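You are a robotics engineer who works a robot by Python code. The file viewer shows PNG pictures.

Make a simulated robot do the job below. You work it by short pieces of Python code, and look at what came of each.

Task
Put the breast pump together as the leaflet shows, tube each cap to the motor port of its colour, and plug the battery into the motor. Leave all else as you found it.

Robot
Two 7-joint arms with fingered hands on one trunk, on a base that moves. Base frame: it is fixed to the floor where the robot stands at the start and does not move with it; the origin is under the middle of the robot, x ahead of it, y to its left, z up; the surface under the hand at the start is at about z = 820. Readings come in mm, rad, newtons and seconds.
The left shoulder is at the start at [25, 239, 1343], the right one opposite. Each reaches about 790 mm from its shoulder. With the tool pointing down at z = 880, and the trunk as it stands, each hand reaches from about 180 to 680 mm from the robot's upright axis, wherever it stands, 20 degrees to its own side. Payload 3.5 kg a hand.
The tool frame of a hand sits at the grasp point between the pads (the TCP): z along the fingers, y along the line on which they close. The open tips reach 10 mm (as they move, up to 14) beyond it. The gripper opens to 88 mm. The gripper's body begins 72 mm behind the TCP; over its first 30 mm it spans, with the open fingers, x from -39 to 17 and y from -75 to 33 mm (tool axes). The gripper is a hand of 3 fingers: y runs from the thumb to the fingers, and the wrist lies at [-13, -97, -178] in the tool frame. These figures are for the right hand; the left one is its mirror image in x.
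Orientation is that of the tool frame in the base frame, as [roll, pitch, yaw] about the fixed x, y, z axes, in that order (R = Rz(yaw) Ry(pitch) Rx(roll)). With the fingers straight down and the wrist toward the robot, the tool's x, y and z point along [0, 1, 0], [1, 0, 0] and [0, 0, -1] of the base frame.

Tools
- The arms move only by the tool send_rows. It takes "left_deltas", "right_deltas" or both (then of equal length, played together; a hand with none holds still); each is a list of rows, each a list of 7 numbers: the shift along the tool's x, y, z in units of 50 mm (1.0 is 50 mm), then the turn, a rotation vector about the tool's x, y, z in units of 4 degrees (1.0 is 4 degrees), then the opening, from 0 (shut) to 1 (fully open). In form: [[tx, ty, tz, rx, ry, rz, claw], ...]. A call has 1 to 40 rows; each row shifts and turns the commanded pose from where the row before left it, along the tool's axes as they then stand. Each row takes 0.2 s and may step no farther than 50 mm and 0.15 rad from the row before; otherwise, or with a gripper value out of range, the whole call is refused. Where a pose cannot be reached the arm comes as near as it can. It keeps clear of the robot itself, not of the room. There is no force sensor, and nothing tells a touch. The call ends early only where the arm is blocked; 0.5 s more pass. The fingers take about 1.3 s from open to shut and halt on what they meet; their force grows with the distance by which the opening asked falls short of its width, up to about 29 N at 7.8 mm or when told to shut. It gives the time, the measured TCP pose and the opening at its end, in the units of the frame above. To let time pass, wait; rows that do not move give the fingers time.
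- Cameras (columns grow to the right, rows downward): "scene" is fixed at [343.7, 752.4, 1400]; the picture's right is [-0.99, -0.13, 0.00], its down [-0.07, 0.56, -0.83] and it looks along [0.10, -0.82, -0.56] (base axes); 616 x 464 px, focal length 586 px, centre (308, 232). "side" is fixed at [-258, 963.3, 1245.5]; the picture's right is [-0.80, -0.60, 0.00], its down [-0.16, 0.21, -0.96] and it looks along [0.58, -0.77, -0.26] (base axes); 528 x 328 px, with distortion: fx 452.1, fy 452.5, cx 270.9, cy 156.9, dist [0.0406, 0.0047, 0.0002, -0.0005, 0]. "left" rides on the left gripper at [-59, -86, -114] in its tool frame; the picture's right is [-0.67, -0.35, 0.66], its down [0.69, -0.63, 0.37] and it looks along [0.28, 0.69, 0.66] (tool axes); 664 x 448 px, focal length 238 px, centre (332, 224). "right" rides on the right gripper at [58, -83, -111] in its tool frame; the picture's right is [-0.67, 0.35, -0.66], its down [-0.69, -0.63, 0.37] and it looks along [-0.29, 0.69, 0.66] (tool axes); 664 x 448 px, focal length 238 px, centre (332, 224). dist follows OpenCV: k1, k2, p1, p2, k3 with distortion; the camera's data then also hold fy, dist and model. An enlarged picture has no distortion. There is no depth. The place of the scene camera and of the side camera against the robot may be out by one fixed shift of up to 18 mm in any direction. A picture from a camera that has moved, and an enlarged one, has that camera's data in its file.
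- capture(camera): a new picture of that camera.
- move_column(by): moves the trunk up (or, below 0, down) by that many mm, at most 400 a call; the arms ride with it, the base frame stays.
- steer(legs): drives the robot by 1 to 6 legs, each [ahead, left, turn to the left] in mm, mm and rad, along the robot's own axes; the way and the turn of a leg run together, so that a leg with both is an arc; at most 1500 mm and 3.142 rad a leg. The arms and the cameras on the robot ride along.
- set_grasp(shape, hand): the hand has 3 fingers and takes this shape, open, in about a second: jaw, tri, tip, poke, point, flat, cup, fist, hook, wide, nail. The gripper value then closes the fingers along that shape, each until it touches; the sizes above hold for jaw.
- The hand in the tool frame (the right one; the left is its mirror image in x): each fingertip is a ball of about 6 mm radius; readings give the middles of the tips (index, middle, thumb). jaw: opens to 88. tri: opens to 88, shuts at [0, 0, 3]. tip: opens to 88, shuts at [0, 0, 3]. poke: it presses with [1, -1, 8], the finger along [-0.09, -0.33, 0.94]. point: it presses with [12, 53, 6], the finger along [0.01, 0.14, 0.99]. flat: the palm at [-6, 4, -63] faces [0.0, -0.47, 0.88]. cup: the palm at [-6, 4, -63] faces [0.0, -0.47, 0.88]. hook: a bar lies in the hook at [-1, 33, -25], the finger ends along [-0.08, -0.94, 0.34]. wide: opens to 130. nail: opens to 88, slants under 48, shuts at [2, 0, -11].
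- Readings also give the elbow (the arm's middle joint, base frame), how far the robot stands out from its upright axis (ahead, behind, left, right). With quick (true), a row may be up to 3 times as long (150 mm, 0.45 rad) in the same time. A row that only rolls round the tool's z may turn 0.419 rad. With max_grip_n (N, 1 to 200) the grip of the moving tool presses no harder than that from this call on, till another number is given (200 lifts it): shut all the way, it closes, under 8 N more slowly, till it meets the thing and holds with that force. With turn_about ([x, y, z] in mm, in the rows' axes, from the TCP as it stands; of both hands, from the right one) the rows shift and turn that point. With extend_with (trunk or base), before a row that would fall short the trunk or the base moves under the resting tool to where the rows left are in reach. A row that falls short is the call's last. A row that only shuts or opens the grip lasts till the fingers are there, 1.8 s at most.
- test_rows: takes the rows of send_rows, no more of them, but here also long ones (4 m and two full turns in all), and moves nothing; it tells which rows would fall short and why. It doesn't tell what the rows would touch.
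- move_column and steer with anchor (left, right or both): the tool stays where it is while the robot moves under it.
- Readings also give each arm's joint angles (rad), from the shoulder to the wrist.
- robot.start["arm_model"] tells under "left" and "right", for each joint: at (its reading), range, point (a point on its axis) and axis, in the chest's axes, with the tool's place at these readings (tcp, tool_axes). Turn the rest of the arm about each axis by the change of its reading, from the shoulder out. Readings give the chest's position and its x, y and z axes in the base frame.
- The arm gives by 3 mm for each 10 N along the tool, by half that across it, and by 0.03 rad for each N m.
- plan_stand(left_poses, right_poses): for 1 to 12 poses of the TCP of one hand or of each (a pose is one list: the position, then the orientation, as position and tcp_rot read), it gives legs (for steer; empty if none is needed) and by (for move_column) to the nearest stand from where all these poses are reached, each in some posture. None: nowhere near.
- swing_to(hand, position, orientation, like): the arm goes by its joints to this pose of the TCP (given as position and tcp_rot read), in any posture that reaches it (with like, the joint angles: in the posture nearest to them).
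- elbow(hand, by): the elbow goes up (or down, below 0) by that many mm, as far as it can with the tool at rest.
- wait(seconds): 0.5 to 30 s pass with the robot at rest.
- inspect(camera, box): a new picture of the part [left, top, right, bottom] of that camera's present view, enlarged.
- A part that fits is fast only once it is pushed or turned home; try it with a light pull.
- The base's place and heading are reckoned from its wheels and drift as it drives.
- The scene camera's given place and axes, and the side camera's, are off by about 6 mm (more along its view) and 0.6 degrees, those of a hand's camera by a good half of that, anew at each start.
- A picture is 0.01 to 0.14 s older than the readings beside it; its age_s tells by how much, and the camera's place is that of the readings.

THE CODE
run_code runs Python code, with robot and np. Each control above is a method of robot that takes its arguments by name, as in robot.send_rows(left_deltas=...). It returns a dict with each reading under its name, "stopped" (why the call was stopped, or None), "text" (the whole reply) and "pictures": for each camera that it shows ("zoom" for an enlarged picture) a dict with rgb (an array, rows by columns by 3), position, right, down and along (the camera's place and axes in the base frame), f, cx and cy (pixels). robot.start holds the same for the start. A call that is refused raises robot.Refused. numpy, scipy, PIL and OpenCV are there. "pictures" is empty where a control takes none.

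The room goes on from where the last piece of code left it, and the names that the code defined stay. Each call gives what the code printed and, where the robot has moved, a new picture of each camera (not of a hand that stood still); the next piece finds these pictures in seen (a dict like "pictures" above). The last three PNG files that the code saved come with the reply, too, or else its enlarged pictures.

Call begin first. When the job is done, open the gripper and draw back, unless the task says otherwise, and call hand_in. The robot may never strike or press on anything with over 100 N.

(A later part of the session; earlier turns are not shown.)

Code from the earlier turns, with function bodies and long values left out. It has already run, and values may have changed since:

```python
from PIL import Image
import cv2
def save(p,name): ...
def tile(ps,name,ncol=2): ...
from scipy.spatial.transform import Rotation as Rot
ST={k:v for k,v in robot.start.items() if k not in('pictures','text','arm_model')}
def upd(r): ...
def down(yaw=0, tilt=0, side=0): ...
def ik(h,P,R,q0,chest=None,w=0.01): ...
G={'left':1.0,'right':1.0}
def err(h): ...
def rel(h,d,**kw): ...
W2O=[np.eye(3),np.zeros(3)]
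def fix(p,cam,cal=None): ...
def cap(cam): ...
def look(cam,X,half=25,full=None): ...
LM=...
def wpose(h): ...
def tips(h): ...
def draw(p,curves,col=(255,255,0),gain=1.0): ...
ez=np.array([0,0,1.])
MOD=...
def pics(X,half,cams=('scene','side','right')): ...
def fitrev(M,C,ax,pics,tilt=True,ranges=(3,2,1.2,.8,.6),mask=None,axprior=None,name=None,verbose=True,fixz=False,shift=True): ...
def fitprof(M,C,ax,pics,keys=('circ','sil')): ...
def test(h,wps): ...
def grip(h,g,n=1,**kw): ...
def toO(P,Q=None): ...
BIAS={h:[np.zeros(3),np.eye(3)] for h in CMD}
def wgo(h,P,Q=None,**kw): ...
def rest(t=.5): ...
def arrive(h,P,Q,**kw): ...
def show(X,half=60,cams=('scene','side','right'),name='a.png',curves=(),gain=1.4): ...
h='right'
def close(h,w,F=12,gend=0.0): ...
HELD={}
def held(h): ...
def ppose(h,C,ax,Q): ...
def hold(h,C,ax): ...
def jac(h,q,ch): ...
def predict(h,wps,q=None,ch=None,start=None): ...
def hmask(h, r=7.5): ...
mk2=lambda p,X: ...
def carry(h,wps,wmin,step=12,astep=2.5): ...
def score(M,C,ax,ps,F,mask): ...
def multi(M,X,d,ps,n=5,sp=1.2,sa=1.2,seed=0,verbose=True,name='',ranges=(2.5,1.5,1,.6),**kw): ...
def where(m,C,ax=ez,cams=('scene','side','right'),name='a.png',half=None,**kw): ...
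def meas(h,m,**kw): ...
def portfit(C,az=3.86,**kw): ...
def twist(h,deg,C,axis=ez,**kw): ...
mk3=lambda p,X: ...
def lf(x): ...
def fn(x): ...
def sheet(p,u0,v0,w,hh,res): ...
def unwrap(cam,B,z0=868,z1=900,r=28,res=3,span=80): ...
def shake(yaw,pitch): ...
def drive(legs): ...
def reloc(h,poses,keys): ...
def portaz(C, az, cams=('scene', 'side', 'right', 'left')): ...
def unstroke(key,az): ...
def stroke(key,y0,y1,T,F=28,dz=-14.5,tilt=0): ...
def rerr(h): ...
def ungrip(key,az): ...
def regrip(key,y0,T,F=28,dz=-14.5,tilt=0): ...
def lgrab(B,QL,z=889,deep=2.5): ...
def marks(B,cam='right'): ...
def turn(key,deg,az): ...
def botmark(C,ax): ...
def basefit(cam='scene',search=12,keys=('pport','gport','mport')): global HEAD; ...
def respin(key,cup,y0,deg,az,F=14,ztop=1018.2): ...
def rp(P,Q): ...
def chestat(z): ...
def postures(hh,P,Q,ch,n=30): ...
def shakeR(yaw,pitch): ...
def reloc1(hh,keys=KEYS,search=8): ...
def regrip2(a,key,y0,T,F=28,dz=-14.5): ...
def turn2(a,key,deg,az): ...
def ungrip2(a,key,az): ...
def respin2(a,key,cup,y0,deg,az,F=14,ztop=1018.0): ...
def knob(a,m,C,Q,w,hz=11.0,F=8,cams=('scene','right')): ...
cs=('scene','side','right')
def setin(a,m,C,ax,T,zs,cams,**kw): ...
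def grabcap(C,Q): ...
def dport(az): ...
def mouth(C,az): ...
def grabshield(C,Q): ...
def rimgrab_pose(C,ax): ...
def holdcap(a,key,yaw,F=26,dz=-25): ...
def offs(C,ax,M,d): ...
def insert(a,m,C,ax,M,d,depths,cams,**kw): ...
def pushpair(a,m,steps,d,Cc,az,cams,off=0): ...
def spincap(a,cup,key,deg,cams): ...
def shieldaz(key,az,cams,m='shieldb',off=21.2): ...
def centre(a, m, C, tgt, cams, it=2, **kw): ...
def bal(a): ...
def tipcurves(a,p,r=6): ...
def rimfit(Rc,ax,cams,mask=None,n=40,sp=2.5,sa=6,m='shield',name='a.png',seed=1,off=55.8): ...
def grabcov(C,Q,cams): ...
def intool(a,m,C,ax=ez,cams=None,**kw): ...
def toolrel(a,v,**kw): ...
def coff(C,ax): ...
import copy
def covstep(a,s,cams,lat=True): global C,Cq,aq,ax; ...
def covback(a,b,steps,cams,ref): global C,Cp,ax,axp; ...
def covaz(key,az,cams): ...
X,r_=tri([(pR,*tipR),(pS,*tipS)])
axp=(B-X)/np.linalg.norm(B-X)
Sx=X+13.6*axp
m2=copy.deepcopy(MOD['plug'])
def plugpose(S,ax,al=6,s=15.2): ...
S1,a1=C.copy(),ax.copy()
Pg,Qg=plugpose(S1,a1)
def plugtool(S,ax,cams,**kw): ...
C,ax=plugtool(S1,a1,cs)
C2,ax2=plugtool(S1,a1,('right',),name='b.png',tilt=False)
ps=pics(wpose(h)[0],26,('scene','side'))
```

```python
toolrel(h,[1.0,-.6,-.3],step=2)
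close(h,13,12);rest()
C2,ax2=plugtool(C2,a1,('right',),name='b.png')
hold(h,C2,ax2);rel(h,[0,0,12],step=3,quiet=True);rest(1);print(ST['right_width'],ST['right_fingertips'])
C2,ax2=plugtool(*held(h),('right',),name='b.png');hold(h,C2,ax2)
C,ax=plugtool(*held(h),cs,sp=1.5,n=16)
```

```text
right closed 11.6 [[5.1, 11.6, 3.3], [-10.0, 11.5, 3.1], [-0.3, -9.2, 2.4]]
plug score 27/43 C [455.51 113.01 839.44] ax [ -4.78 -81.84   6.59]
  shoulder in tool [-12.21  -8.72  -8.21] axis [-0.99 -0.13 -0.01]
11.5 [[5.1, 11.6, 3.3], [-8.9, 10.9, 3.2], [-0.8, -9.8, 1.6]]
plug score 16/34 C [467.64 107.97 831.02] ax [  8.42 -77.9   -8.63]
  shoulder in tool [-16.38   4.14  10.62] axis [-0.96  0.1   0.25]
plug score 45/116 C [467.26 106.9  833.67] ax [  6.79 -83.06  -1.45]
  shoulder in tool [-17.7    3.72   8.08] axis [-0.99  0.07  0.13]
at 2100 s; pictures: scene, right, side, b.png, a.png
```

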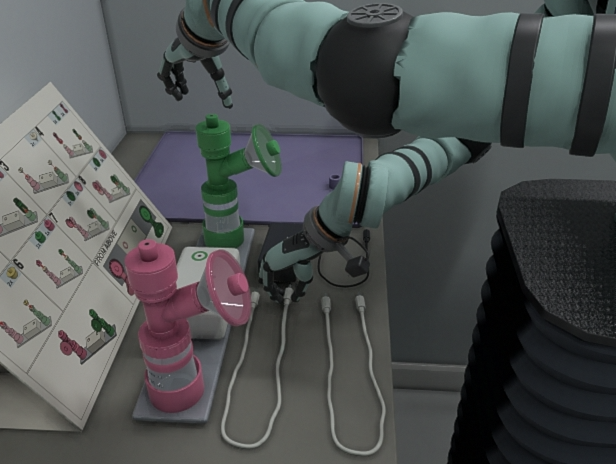

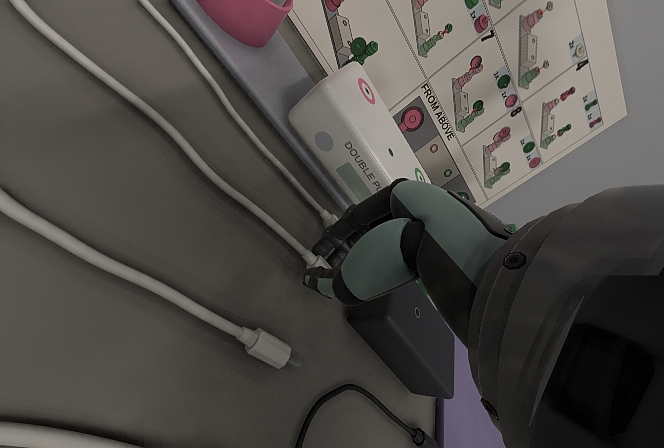

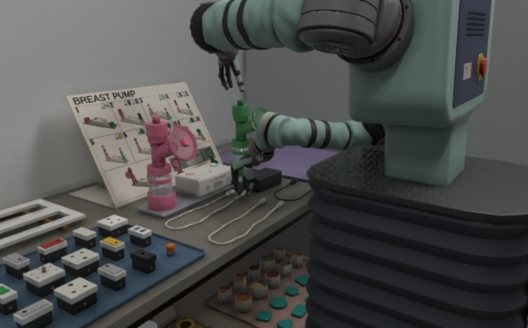

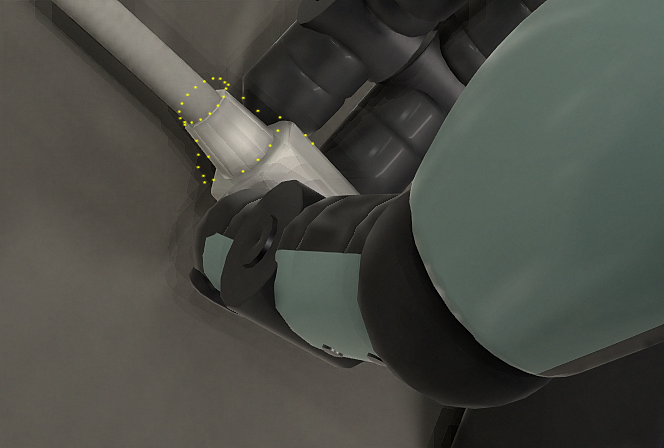

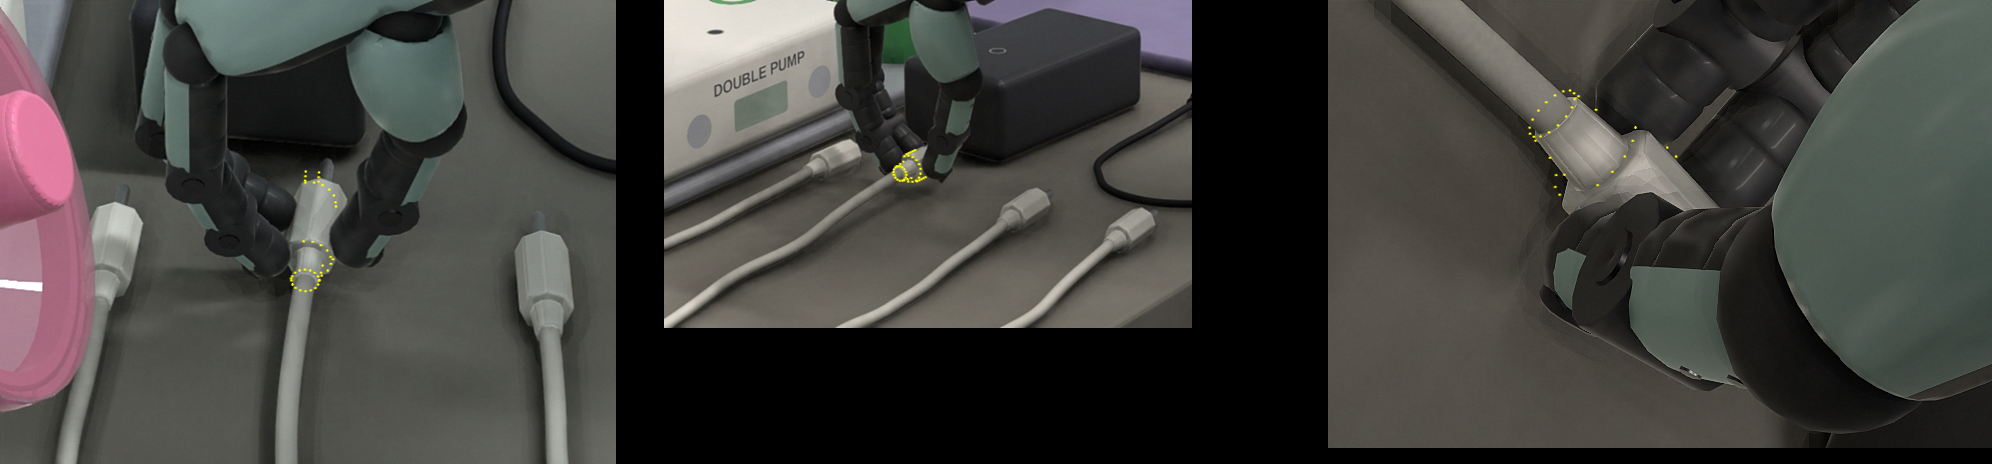

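```python
def hz(): return robot.inspect(camera='right',box=[272,232,384,308])['pictures']['zoom']['rgb']
def cmp(ims,name='b.png'):
    out=[]
    for im in ims:
        im=np.clip(np.asarray(im,float)*1.5,0,255).astype(np.uint8).copy()
        for x in range(0,664,50): cv2.line(im,(x,0),(x,448),(0,160,160),1)
        for y in range(0,448,50): cv2.line(im,(0,y),(664,y),(0,160,160),1)
        out.append(im)
    tile(out,name,min(3,len(out)))
z0=hz();rest(5);z1=hz();print(ST['right_fingertips']);cmp([z0,z1])
```

```text
[[5.1, 11.6, 3.3], [-8.9, 10.9, 3.2], [-0.8, -9.8, 1.6]]
at 2105 s; pictures: scene, side, b.png
```

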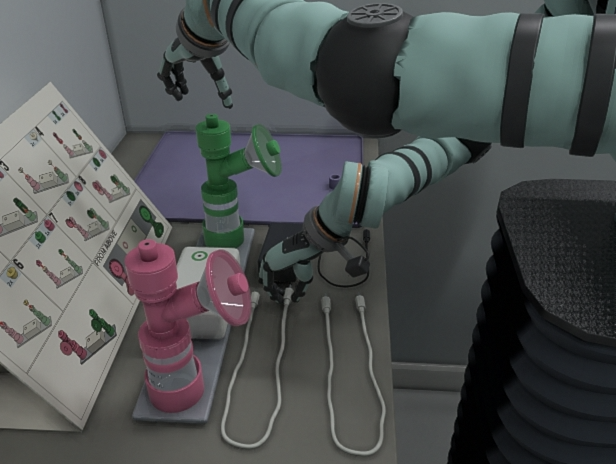

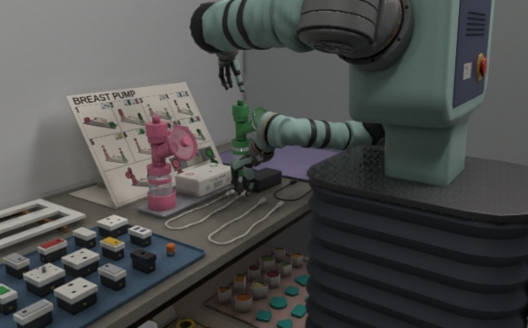

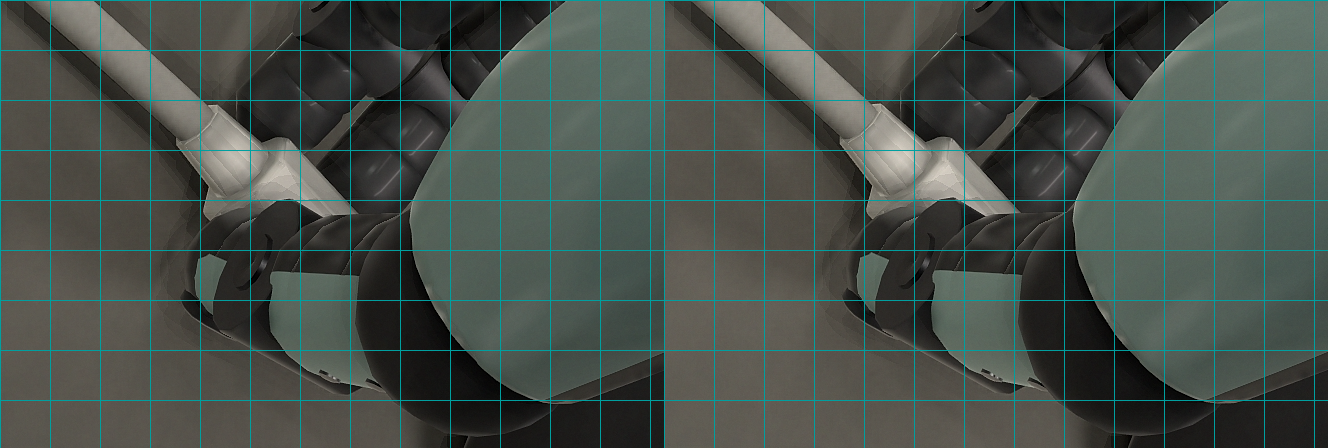

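```python
grip(h,0,1,max_grip_n=18)
HELD[h]=(np.array([-15.5,.2,4.3]),np.array([-.995,-.02,.1]))
H=LM['pport'].copy()
for yaw in(30,40,50):
    Qi=shakeR(yaw,6);Ph,Qi=ppose(h,H+[0,0,30],-ez,Qi);Pf=Ph-[0,0,32]
    Qm=(Rot.from_matrix(Qg)*Rot.from_rotvec((Rot.from_matrix(Qg).inv()*Rot.from_matrix(Qi)).as_rotvec()*.5)).as_matrix()
    wr=[(np.array([468,128,915.]),Qg),(np.array([510,145,950.]),Qm),(np.array([555,170,948.]),Qi),(Ph,Qi),(Pf,Qi)]
    print(yaw,Ph,test(h,[toO(P,Q) for P,Q in wr]))
    for q,e,w in predict(h,[toO(P,Q) for P,Q in wr])[4::9]: print(q.round(2),e.round(),w.round())
```

```text
right width 9.5 [[5.1, 11.6, 3.3], [-8.7, 10.0, 3.0], [0.7, -9.4, 2.5]]
30 [588.5  192.96 927.1 ] right hand would fall short: row 16, 17, 18 (row 16: joint 7 at its end (1 is at the shoulder); short by 4.0 mm and 0.07 rad; another posture of the arm reaches the last pose; with extend_with the robot looks for a place from which the rows are in reach)
[ 0.53  0.25 -0.75  1.82  0.61 -1.99  1.5 ] [ 224. -106. 1000.] [ 371.  128. 1081.]
[ 0.45  0.29 -0.71  1.93  0.38 -1.7   1.72] [ 204. -125.  991.] [ 356.  102. 1081.]
[ 0.34  0.26 -0.71  1.9  -0.05 -1.35  2.07] [ 171. -122.  976.] [ 342.   98. 1047.]
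[ 0.26  0.1  -0.69  1.66 -0.66 -1.06  2.67] [144. -78. 962.] [342. 129. 987.]
[ 0.39 -0.1  -0.63  1.21 -1.11 -1.05  3.36] [173. -15. 979.] [378. 182. 936.]
40 [588.7  192.52 927.1 ] right hand would fall short: row 17, 18 (row 17: the arm would meet the robot's body; short by 31.0 mm and 0.0 rad; another posture of the arm reaches the last pose; with extend_with the robot looks for a place from which the rows are in reach)
[ 0.53  0.25 -0.75  1.82  0.61 -1.99  1.5 ] [ 224. -106. 1000.] [ 371.  128. 1081.]
[ 0.45  0.31 -0.69  1.93  0.42 -1.66  1.68] [ 204. -130.  992.] [ 360.   93. 1083.]
[ 0.32  0.28 -0.66  1.9   0.   -1.21  1.99] [ 167. -130.  975.] [ 350.   81. 1044.]
[ 0.2   0.06 -0.57  1.65 -0.7  -0.77  2.54] [127. -71. 958.] [351. 107. 979.]
[ 0.35 -0.11 -0.5   1.18 -1.35 -0.69  3.31] [164. -17. 975.] [390. 152. 920.]
50 [588.97 192.12 927.1 ] right hand would fall short: row 18 (row 18: joint 7 at its end (1 is at the shoulder); short by 30.0 mm and 0.0 rad; another posture of the arm reaches the last pose; with extend_with the robot looks for a place from which the rows are in reach)
[ 0.53  0.25 -0.75  1.82  0.61 -1.99  1.5 ] [ 224. -106. 1000.] [ 371.  128. 1081.]
[ 0.45  0.32 -0.67  1.93  0.48 -1.63  1.63] [ 206. -134.  994.] [ 367.   86. 1086.]
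[ 0.32  0.31 -0.61  1.9   0.15 -1.13  1.84] [ 169. -139.  978.] [ 360.   64. 1048.]
[ 0.18  0.06 -0.47  1.68 -0.43 -0.55  2.14] [121. -76. 957.] [362.  78. 981.]
[ 0.27 -0.46  0.14  1.22 -1.15  0.14  2.09] [128.  62. 992.] [401. 117. 920.]
at 2105 s; pictures: scene, side
```

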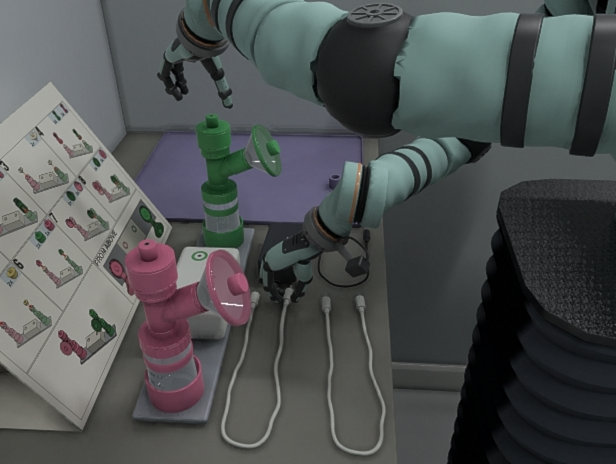

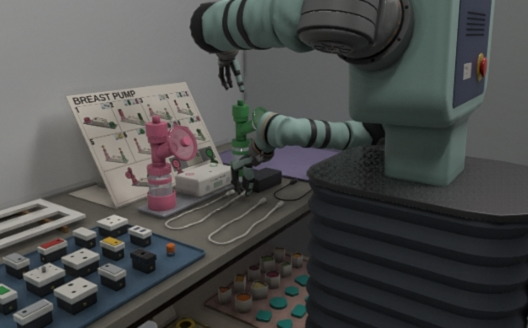

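```python
ch=(np.array(ST['chest position']),np.array(ST['chest axes']).T);print(ch[0],ST['right_joint angles'],W2O)
def swivel(P,Q,ch,q0,n=40):
    # walk along the self-motion from q0, both ways
    out=[]
    for sg in(1,-1):
        q=q0.copy();seq=[]
        for i in range(n):
            for it in range(4):
                Pc,Rc,pts,J=jac(h,q,ch);e=np.r_[P-Pc,200*Rot.from_matrix(Q@Rc.T).as_rotvec()];q=q+J.T@np.linalg.solve(J@J.T+4*np.eye(6),e)
            Pc,Rc,pts,J=jac(h,q,ch);seq.append((q.copy(),pts[3].copy(),pts[5].copy()))
            nv=np.linalg.svd(J)[2][-1]
            if i==0: nv=nv*np.sign(nv[1])*sg
            elif nv@prev<0: nv=-nv
            prev=nv;q=q+nv*.12
        out=seq[::-1]+out[1:] if sg<0 else seq
    return out
for yaw in(30,50,70):
    Ph,Qi=ppose(h,H,-ez,shakeR(yaw,6));P,Q=toO(Ph,Qi);print('yaw',yaw)
    ps=postures(h,P,Q,ch,40)
    for e,q in ps[::max(1,len(ps)//8)]: print('  ',e.round(),q.round(2))
```

```text
[   6.4  162.1 1253. ] [0.497, 0.29, -0.864, 1.709, 0.482, -1.768, 1.518] [array([[ 1.,  0.,  0.],
       [-0.,  1.,  0.],
       [ 0.,  0.,  1.]]), array([-0.59,  0.85,  0.  ])]
yaw 30
   [ 320.   -7. 1102.] [ 1.15  0.07 -1.97  0.99  0.39 -1.78 -1.9 ]
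   [ 280.  -38. 1044.] [ 0.86  0.11 -1.44  0.99 -0.22 -1.6  -2.28]
   [ 273.  -38. 1037.] [ 0.82  0.1  -1.37  0.99  1.91  1.56 -0.11]
   [205. -15. 993.] [ 0.52 -0.06 -0.78  0.98  1.48  1.17 -0.16]
   [153.  46. 992.] [ 0.36 -0.35 -0.21  0.97  0.93  0.76  0.01]
   [153.  46. 992.] [ 0.36 -0.35 -0.21  0.97  0.93  0.76  0.01]
   [153.  46. 992.] [ 0.36 -0.35 -0.21  0.97 -1.82 -0.76 -2.74]
   [199. -11. 991.] [ 0.5  -0.08 -0.73  0.98 -1.08 -1.13 -2.69]
   [175.  13. 987.] [ 0.42 -0.2  -0.5   0.97  1.24  0.96 -0.11]
yaw 50
   [ 347.  -18. 1148.] [ 1.33  0.14 -2.34  1.14  0.25 -1.57 -1.67]
   [ 341.  -51. 1126.] [ 1.21  0.23 -2.1   1.15  2.29  1.51  0.41]
   [ 299.  -96. 1063.] [ 0.9   0.32 -1.55  1.15 -0.47 -1.25 -2.28]
   [ 272. -101. 1035.] [ 0.76  0.3  -1.31  1.15 -0.68 -1.09 -2.44]
   [139.  29. 980.] [ 0.28 -0.32 -0.04  1.13  0.22  0.16  0.91]
   [139.  28. 980.] [ 0.28 -0.31 -0.05  1.13 -2.81 -0.16 -2.18]
   [141.  23. 978.] [ 0.28 -0.29 -0.08  1.13 -2.62 -0.17 -2.33]
   [147.   4. 974.] [ 0.3  -0.21 -0.21  1.13 -2.12 -0.23 -2.68]
   [155. -13. 973.] [ 0.32 -0.14 -0.31  1.13  1.14  0.31  0.18]
yaw 70
   [ 355.  -33. 1160.] [ 1.37  0.19 -2.52  1.09 -0.17 -1.37 -1.44]
   [ 350.  -71. 1142.] [ 1.26  0.31 -2.24  1.1  -0.43 -1.24 -1.64]
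   [ 322. -117. 1097.] [ 1.02  0.42 -1.75  1.11 -0.84 -0.95 -1.95]
   [ 272. -131. 1041.] [ 0.74  0.4  -1.22  1.1  -1.3  -0.6  -2.2 ]
   [ 230. -112. 1005.] [ 0.56  0.28 -0.82  1.1   1.17  0.32  0.78]
   [167.  34. 991.] [ 0.4  -0.35  0.33  1.09  1.56 -0.64 -0.25]
   [205. -87. 987.] [ 0.46  0.16 -0.57  1.09  0.44  0.17  1.33]
   [202. -83. 985.] [ 0.45  0.14 -0.53  1.09 -2.81 -0.16 -1.57]
   [196. -74. 982.] [ 0.43  0.1  -0.46  1.09 -0.15  0.15  1.83]
   [169.  -3. 980.] [ 0.37 -0.2   0.05  1.08  1.76 -0.45 -0.28]
at 2105 s; pictures: none, as the robot has not moved
```

```python
def slerp(A,B,s): return (Rot.from_matrix(A)*Rot.from_rotvec((Rot.from_matrix(A).inv()*Rot.from_matrix(B)).as_rotvec()*s)).as_matrix()
def chest(): return (np.array(ST['chest position']),np.array(ST['chest axes']).T)
def swingpath(qa,qb,n=9):
    for s in np.linspace(0,1,n):
        q=qa+(qb-qa)*s;P,R,pts,J=jac(h,q,chest());print('  ',P.round(),'pin',(R@HELD[h][1]).round(2),'z',R[:,2].round(2),'wr',pts[5].round(),'el',pts[3].round())
PA,QA=np.array([475,170,955.]),shakeR(82,25)
wr=[(np.array([466,130,905.]),Qg),(np.array([470,150,945.]),slerp(Qg,QA,.4)),(PA,QA)]
print(test(h,[toO(P,Q) for P,Q in wr]))
o=predict(h,[toO(P,Q) for P,Q in wr])
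for q,e,w in o[::5]+o[-1:]: print(q.round(2),e.round(),w.round())
qa=o[-1][0]
PB,QB=np.array([505,170,950.]),shakeR(42,8)
qb,e=ik(h,*toO(PB,QB),np.r_[qa[:4],1.5,.8,.2],chest());print(qb.round(2),e)
swingpath(qa,qb)
```

```text
every row is in reach
[ 0.51  0.28 -0.84  1.72  0.51 -1.8   1.51] [ 218. -116.  998.] [ 368.  127. 1031.]
[ 0.52  0.25 -0.73  1.85  0.63 -1.97  1.51] [ 222. -107.  999.] [ 369.  123. 1087.]
[ 0.47  0.29 -0.65  1.94  0.66 -1.77  1.53] [ 211. -126.  995.] [ 369.   90. 1100.]
[ 0.39  0.33 -0.58  1.99  0.66 -1.5   1.53] [ 191. -143.  989.] [ 366.   60. 1093.]
[ 0.29  0.35 -0.53  1.97  0.63 -1.14  1.48] [ 162. -154.  979.] [ 362.   34. 1064.]
[ 0.21  0.34 -0.5   1.91  0.63 -0.78  1.41] [ 136. -154.  971.] [ 357.   20. 1027.]
[ 0.19  0.33 -0.5   1.89  0.64 -0.71  1.4 ] [ 132. -154.  970.] [ 357.   18. 1019.]
[ 0.18  0.14 -0.76  1.7   1.78  0.95 -0.61] 0.01198242010317757
   [475. 170. 955.] pin [-0.07 -0.32 -0.94] z [ 0.13  0.9  -0.42] wr [ 357.   18. 1019.] el [ 132. -154.  970.]
   [462. 199. 981.] pin [ 0.06 -0.19 -0.98] z [ 0.08  0.96 -0.28] wr [ 352.   31. 1010.] el [ 130. -146.  968.]
   [ 455.  216. 1007.] pin [ 0.17 -0.05 -0.99] z [ 0.08  0.99 -0.14] wr [ 348.   44. 1002.] el [ 129. -139.  966.]
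   [ 457.  220. 1029.] pin [ 0.24  0.06 -0.97] z [ 0.14  0.99 -0.01] wr [342.  57. 994.] el [ 127. -131.  964.]
   [ 466.  215. 1042.] pin [ 0.29  0.12 -0.95] z [0.25 0.96 0.1 ] wr [336.  70. 987.] el [ 125. -124.  962.]
   [ 480.  204. 1042.] pin [ 0.3   0.14 -0.94] z [0.39 0.91 0.15] wr [330.  83. 980.] el [ 124. -116.  960.]
   [ 495.  191. 1026.] pin [ 0.25  0.11 -0.96] z [0.53 0.83 0.13] wr [323.  96. 973.] el [ 122. -108.  959.]
   [505. 178. 995.] pin [ 0.14  0.06 -0.99] z [0.66 0.75 0.03] wr [316. 109. 968.] el [ 120. -101.  958.]
   [505. 170. 950.] pin [-0.04 -0.01 -1.  ] z [ 0.74  0.66 -0.14] wr [308. 123. 962.] el [118. -93. 957.]
at 2105 s; pictures: scene, side
```

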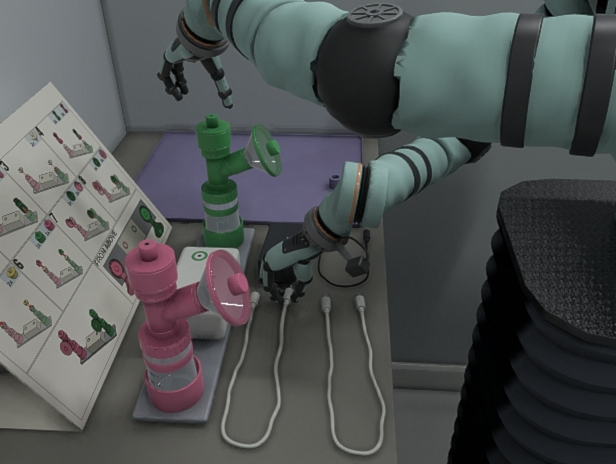

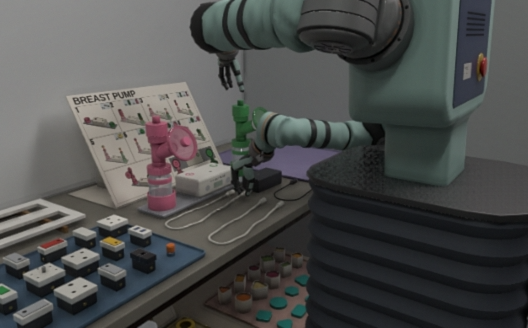

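```python
for PA,QA in((np.array([450,160,1000.]),shakeR(85,4)),(np.array([450,160,1010.]),shakeR(80,0)),(np.array([450,160,1010.]),shakeR(75,0))):
    wr=[(np.array([466,130,905.]),Qg),(np.array([462,148,960.]),slerp(Qg,QA,.4)),(PA,QA)]
    print(test(h,[toO(P,Q) for P,Q in wr]))
    o=predict(h,[toO(P,Q) for P,Q in wr])
    for q,e,w in o[-9::4]: print(q.round(2),e.round(),w.round())
```

```text
every row is in reach
[ 0.19  0.38 -0.45  2.03  0.8  -0.91  1.33] [ 132. -170.  975.] [ 350.   -1. 1057.]
[ 0.13  0.39 -0.45  1.98  0.89 -0.63  1.22] [ 115. -174.  972.] [ 344.  -10. 1029.]
[ 0.13  0.44 -0.53  1.92  1.04 -0.31  1.07] [ 112. -185.  976.] [ 339.  -10. 1000.]
every row is in reach
[ 0.16  0.38 -0.46  2.05  0.68 -0.84  1.41] [ 122. -169.  972.] [ 339.    2. 1052.]
[ 0.1   0.37 -0.47  2.01  0.72 -0.55  1.34] [ 103. -168.  968.] [ 331.   -3. 1025.]
[ 0.08  0.38 -0.52  1.95  0.78 -0.24  1.27] [  95. -170.  968.] [324.   1. 997.]
every row is in reach
[ 0.14  0.36 -0.49  2.07  0.53 -0.83  1.51] [ 114. -164.  969.] [ 328.   10. 1050.]
[ 0.06  0.33 -0.48  2.03  0.52 -0.55  1.48] [  91. -157.  963.] [ 319.    7. 1024.]
[ 0.02  0.29 -0.49  1.97  0.52 -0.27  1.44] [  75. -146.  959.] [311.  13. 997.]
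at 2105 s; pictures: scene, side
```

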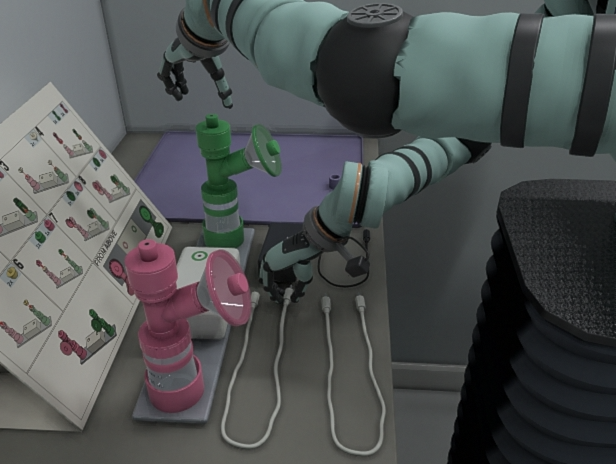

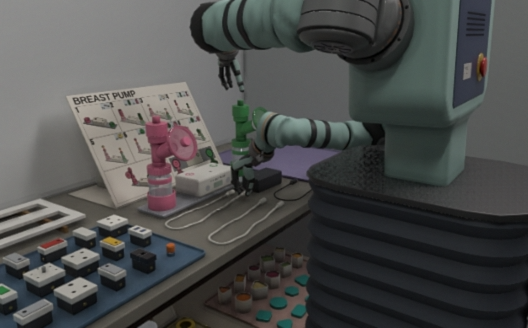

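```python
PA,QA=np.array([450,155,990.]),shakeR(85,8)
carry(h,[(np.array([466,130,905.]),Qg),(np.array([462,146,955.]),slerp(Qg,QA,.4))],7,step=10,astep=3);rest()
z2=hz();save(cap('scene'),'a.png')
if abs(bal(h))<4:
    carry(h,[(PA,QA)],7,step=10,astep=3);rest()
z3=hz();cmp([z1,z2,z3]);print(ST['right_joint angles'],ST['right_fingertips'])
```

```text
right at [467.6 129.8 904.4] err [-0.07 -0.49  0.28] [-0.03 -0.11 -0.06] w 9.5 elb [222.3, -98.8, 997.2]
right at [462.1 144.8 953.4] err [-1.55 -1.48 -0.72] [0.31 0.07 0.25] w 8.8 elb [187.2, -150.9, 986.9]
right at [450.1 154.5 989.5] err [-1.54 -0.77  0.38] [ 0.25  0.06 -0.11] w 10.0 elb [107.8, -183.7, 974.2]
[0.113, 0.435, -0.508, 1.937, 0.967, -0.38, 1.131] [[5.1, 8.8, 2.9], [-9.2, 10.0, 2.3], [0.0, -7.6, 2.2]]
at 2116 s; pictures: scene, right, side, a.png, b.png
```

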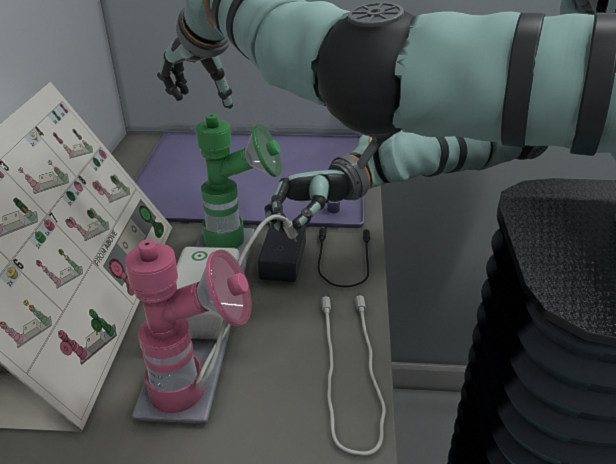

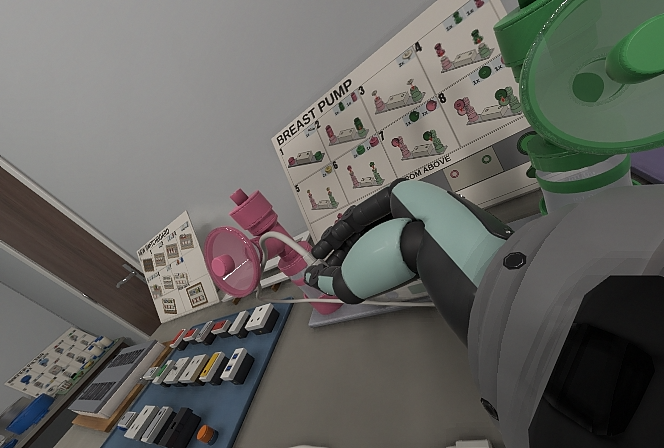

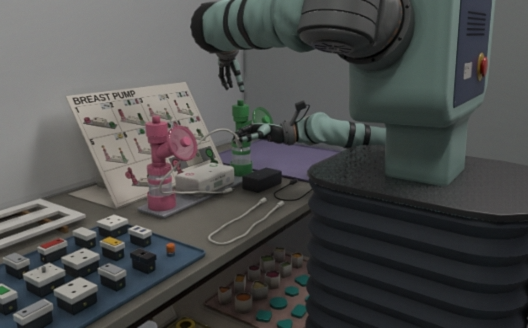

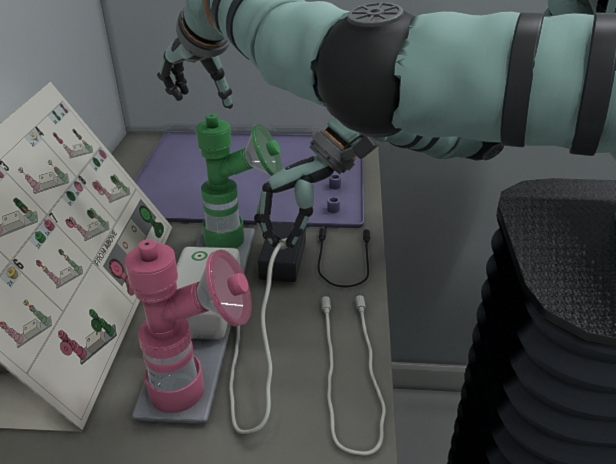

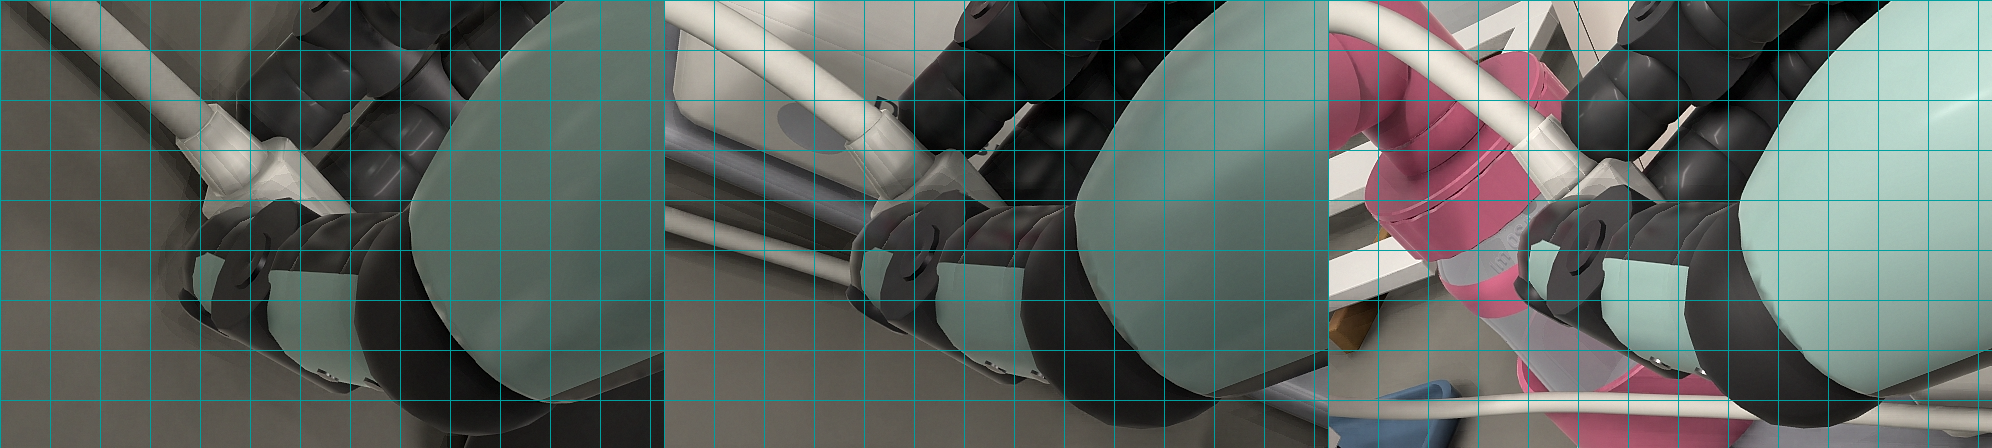

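```python
show(wpose(h)[0]-[0,0,8],28,cams=('scene','side','left'),name='a.png',gain=1.5)
p1=fix(robot.inspect(camera='scene',box=[90,180,420,430])['pictures']['zoom'],'scene')
p3=fix(robot.inspect(camera='side',box=[110,100,300,225])['pictures']['zoom'],'side')
tile([draw(p1,[],gain=1.3),draw(p3,[],gain=1.5)],'b.png',2)
```

```text
at 2116 s; pictures: a.png, b.png
```

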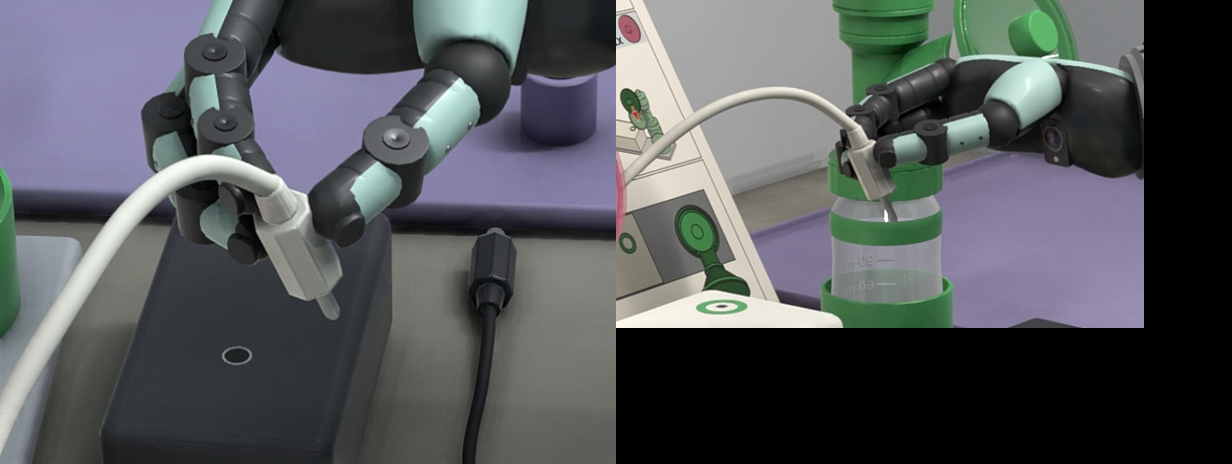

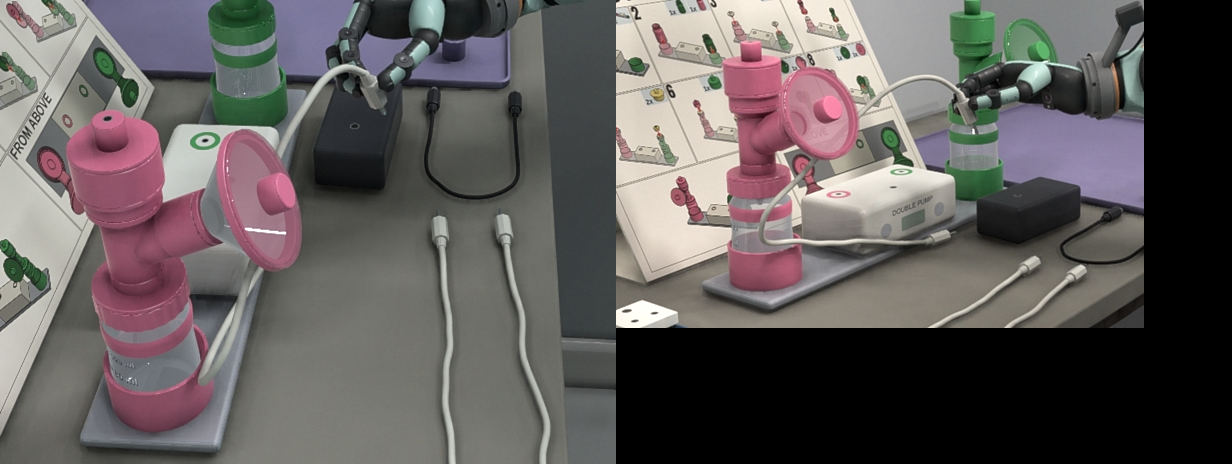

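```python
carry(h,[(np.array([450,135,950.]),slerp(Qg,QA,.4)),(np.array([440,112,900.]),Qg),(np.array([445,118,850.]),Qg)],5,step=10,astep=3);rest()
show(wpose(h)[0]-[0,8,8],40,cams=cs,name='a.png',gain=1.5)
```

```text
right at [452.6 134.4 948.6] err [ 0.94 -0.87 -0.52] [-0.09 -0.14  0.14] w 0.1 elb [174.0, -162.7, 986.0]
Traceback (most recent call last):
  File "code264", line 1, in <module>
    carry(h,[(np.array([450,135,950.]),slerp(Qg,QA,.4)),(np.array([440,112,900.]),Qg),(np.array([445,118,850.]),Qg)],5,step=10,astep=3);rest()
    ~~~~~^^^^^^^^^^^^^^^^^^^^^^^^^^^^^^^^^^^^^^^^^^^^^^^^^^^^^^^^^^^^^^^^^^^^^^^^^^^^^^^^^^^^^^^^^^^^^^^^^^^^^^^^^^^^^^^^^^^^^^^^^^^^^^
  File "code59", line 5, in carry
    if ST[h+'_width']<wmin: raise Exception('grip slipping')
                            ^^^^^^^^^^^^^^^^^^^^^^^^^^^^^^^^
Exception: grip slipping
at 2120 s; pictures: scene, right, side
```

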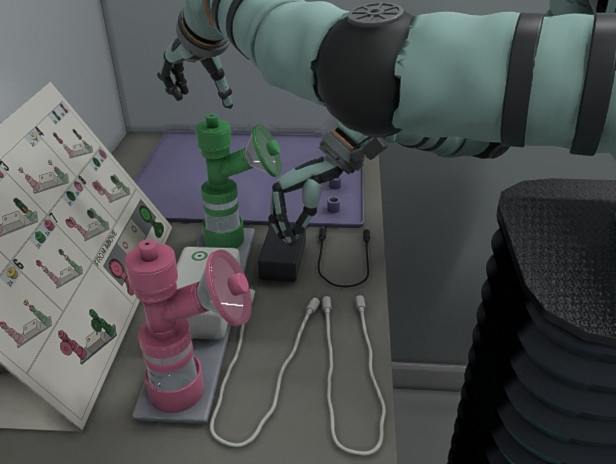

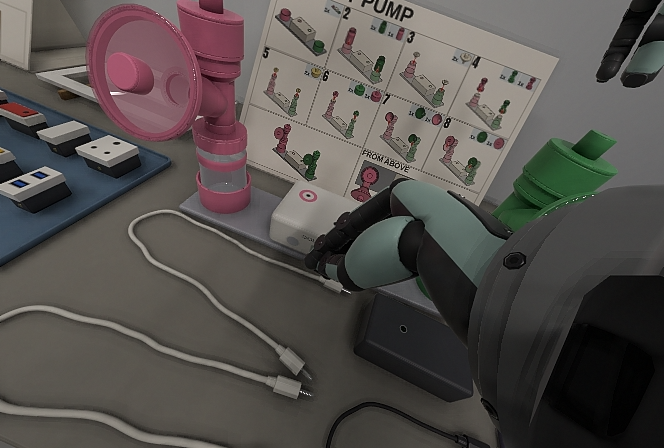

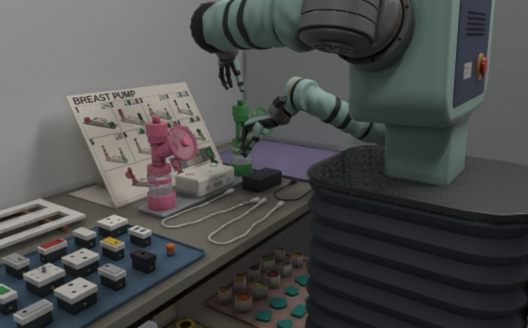

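```python
wgo(h,np.array([445,120,930.]),down(-10,0,-6),step=10,g=.3);rest()
for sh in('tri','tip','jaw'):
    upd(robot.set_grasp(shape=sh,hand='right'));G[h]=1.0
    for g in(.3,.15,0.0):
        grip(h,g,2,max_grip_n=10)
    save(dict(rgb=hz()),'s_%s.png'%sh)
    if sh!='jaw': globals()['im_'+sh]=draw(look('side',wpose(h)[0]+[0,0,25],40),[],gain=1.8)
im_jaw=draw(look('side',wpose(h)[0]+[0,0,25],40),[],gain=1.8)
tile([im_tri,im_tip,im_jaw],'a.png',3);tile([np.array(Image.open('s_%s.png'%s))[...,:3] for s in('tri','tip','jaw')],'b.png',3);save(cap('scene'),'c.png')
```

```text
right at [446.6 120.5 928.8] err [-0.08  0.24 -0.32] [0.18 0.02 0.18] w 24.4 elb [207.2, -75.8, 987.0]
right width 27.0 [[7.4, 19.2, 2.7], [-7.5, 19.5, 3.1], [0.4, -18.0, 2.0]]
right width 11.4 [[7.1, 13.0, 3.8], [-6.7, 12.8, 4.4], [-0.2, -13.0, 2.6]]
right width 0.0 [[7.0, 2.6, 3.3], [-7.9, 2.4, 2.5], [0.0, -1.3, 2.3]]
right width 25.8 [[-0.6, 18.0, 3.0], [-8.3, -3.1, -40.2], [-0.1, -18.9, 2.6]]
right width 14.2 [[1.0, 11.4, 3.1], [-8.5, -2.4, -38.3], [-0.4, -13.5, 2.0]]
right width 0.1 [[2.1, 1.7, 2.8], [-8.2, -2.6, -42.4], [-1.8, -4.7, 1.8]]
right width 26.9 [[4.8, 19.4, 3.4], [-9.0, 18.4, 3.2], [0.4, -19.9, 2.8]]
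right width 11.1 [[4.1, 12.0, 3.5], [-9.2, 12.6, 3.7], [-0.3, -12.9, 2.7]]
right width 0.4 [[5.1, 2.8, 4.4], [-10.1, 1.6, 2.6], [-1.4, -1.6, 1.7]]
at 2140 s; pictures: scene, right, side, a.png, b.png, c.png
```

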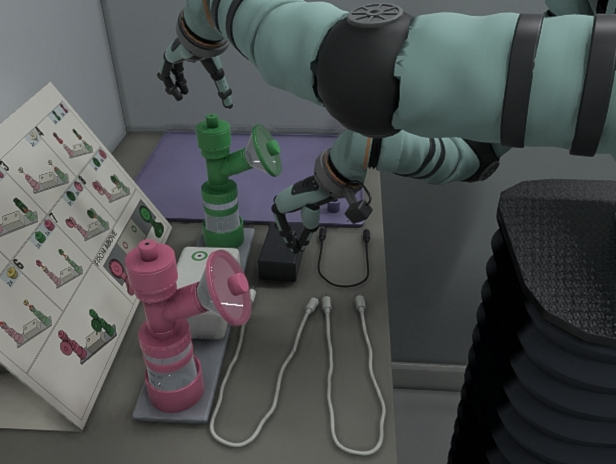

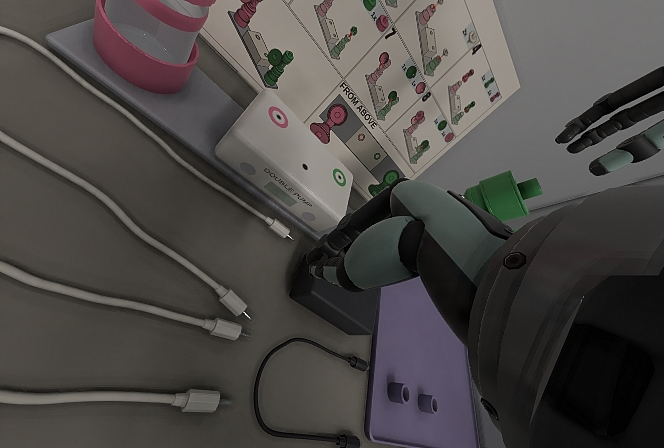

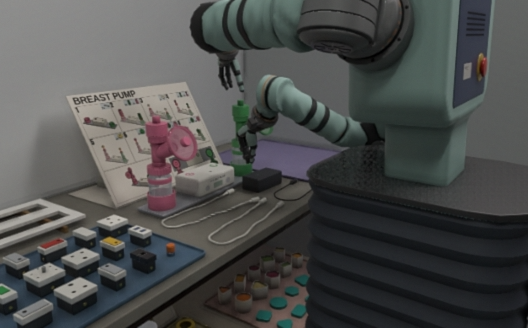

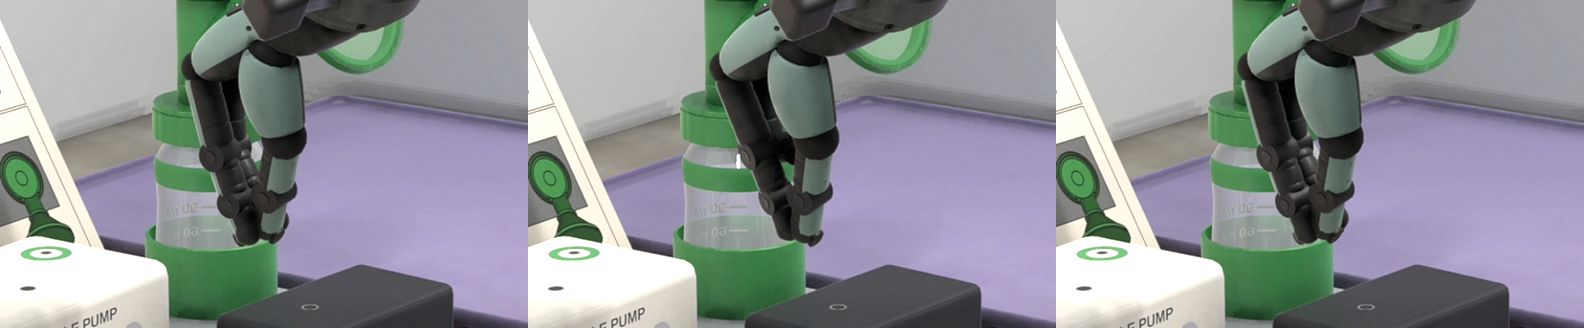

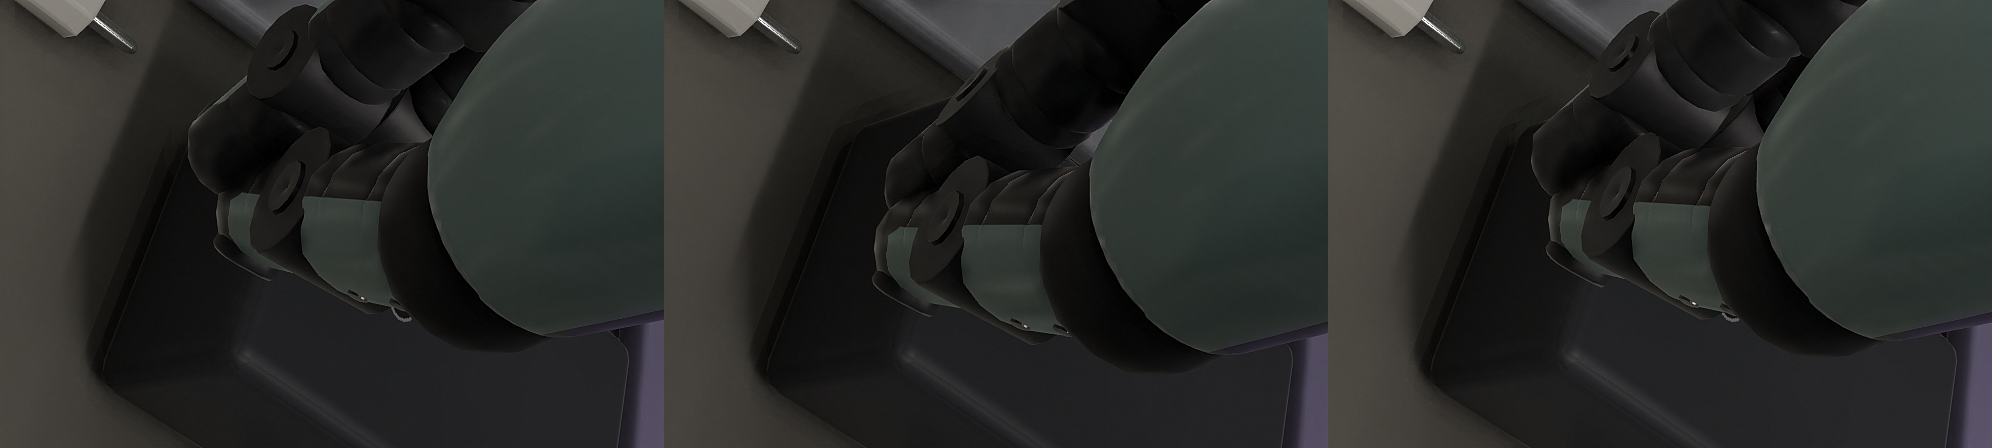

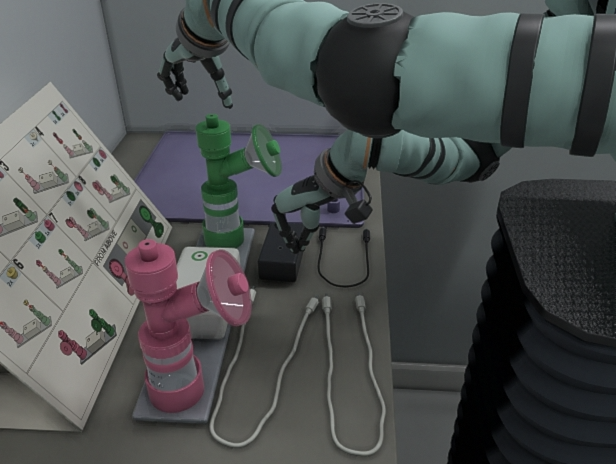

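```python
upd(robot.set_grasp(shape='tri',hand='right'));G[h]=1.0
wgo(h,np.array([385,80,890.]),down(0,0,-3),step=10,g=.3);rest()
f=cap('scene');a0=np.array([.1,-1,0]);
C,ax=where('plug',np.array([359.8,100,826]),a0/np.linalg.norm(a0),cams=cs,n=30,sp=2,sa=4,half=24,ranges=(3,2,1.3,1,.6));S2,a2=C.copy(),ax.copy()
```

```text
right at [385.7  78.5 889.2] err [-1.03 -1.69  0.08] [-0.    0.15  0.08] w 27.4 elb [165.0, -170.3, 988.1]
plug score 140/237 C [360.97 100.27 825.5 ] ax [  9.45 -80.53   0.51]
at 2144 s; pictures: scene, right, side, a.png
```

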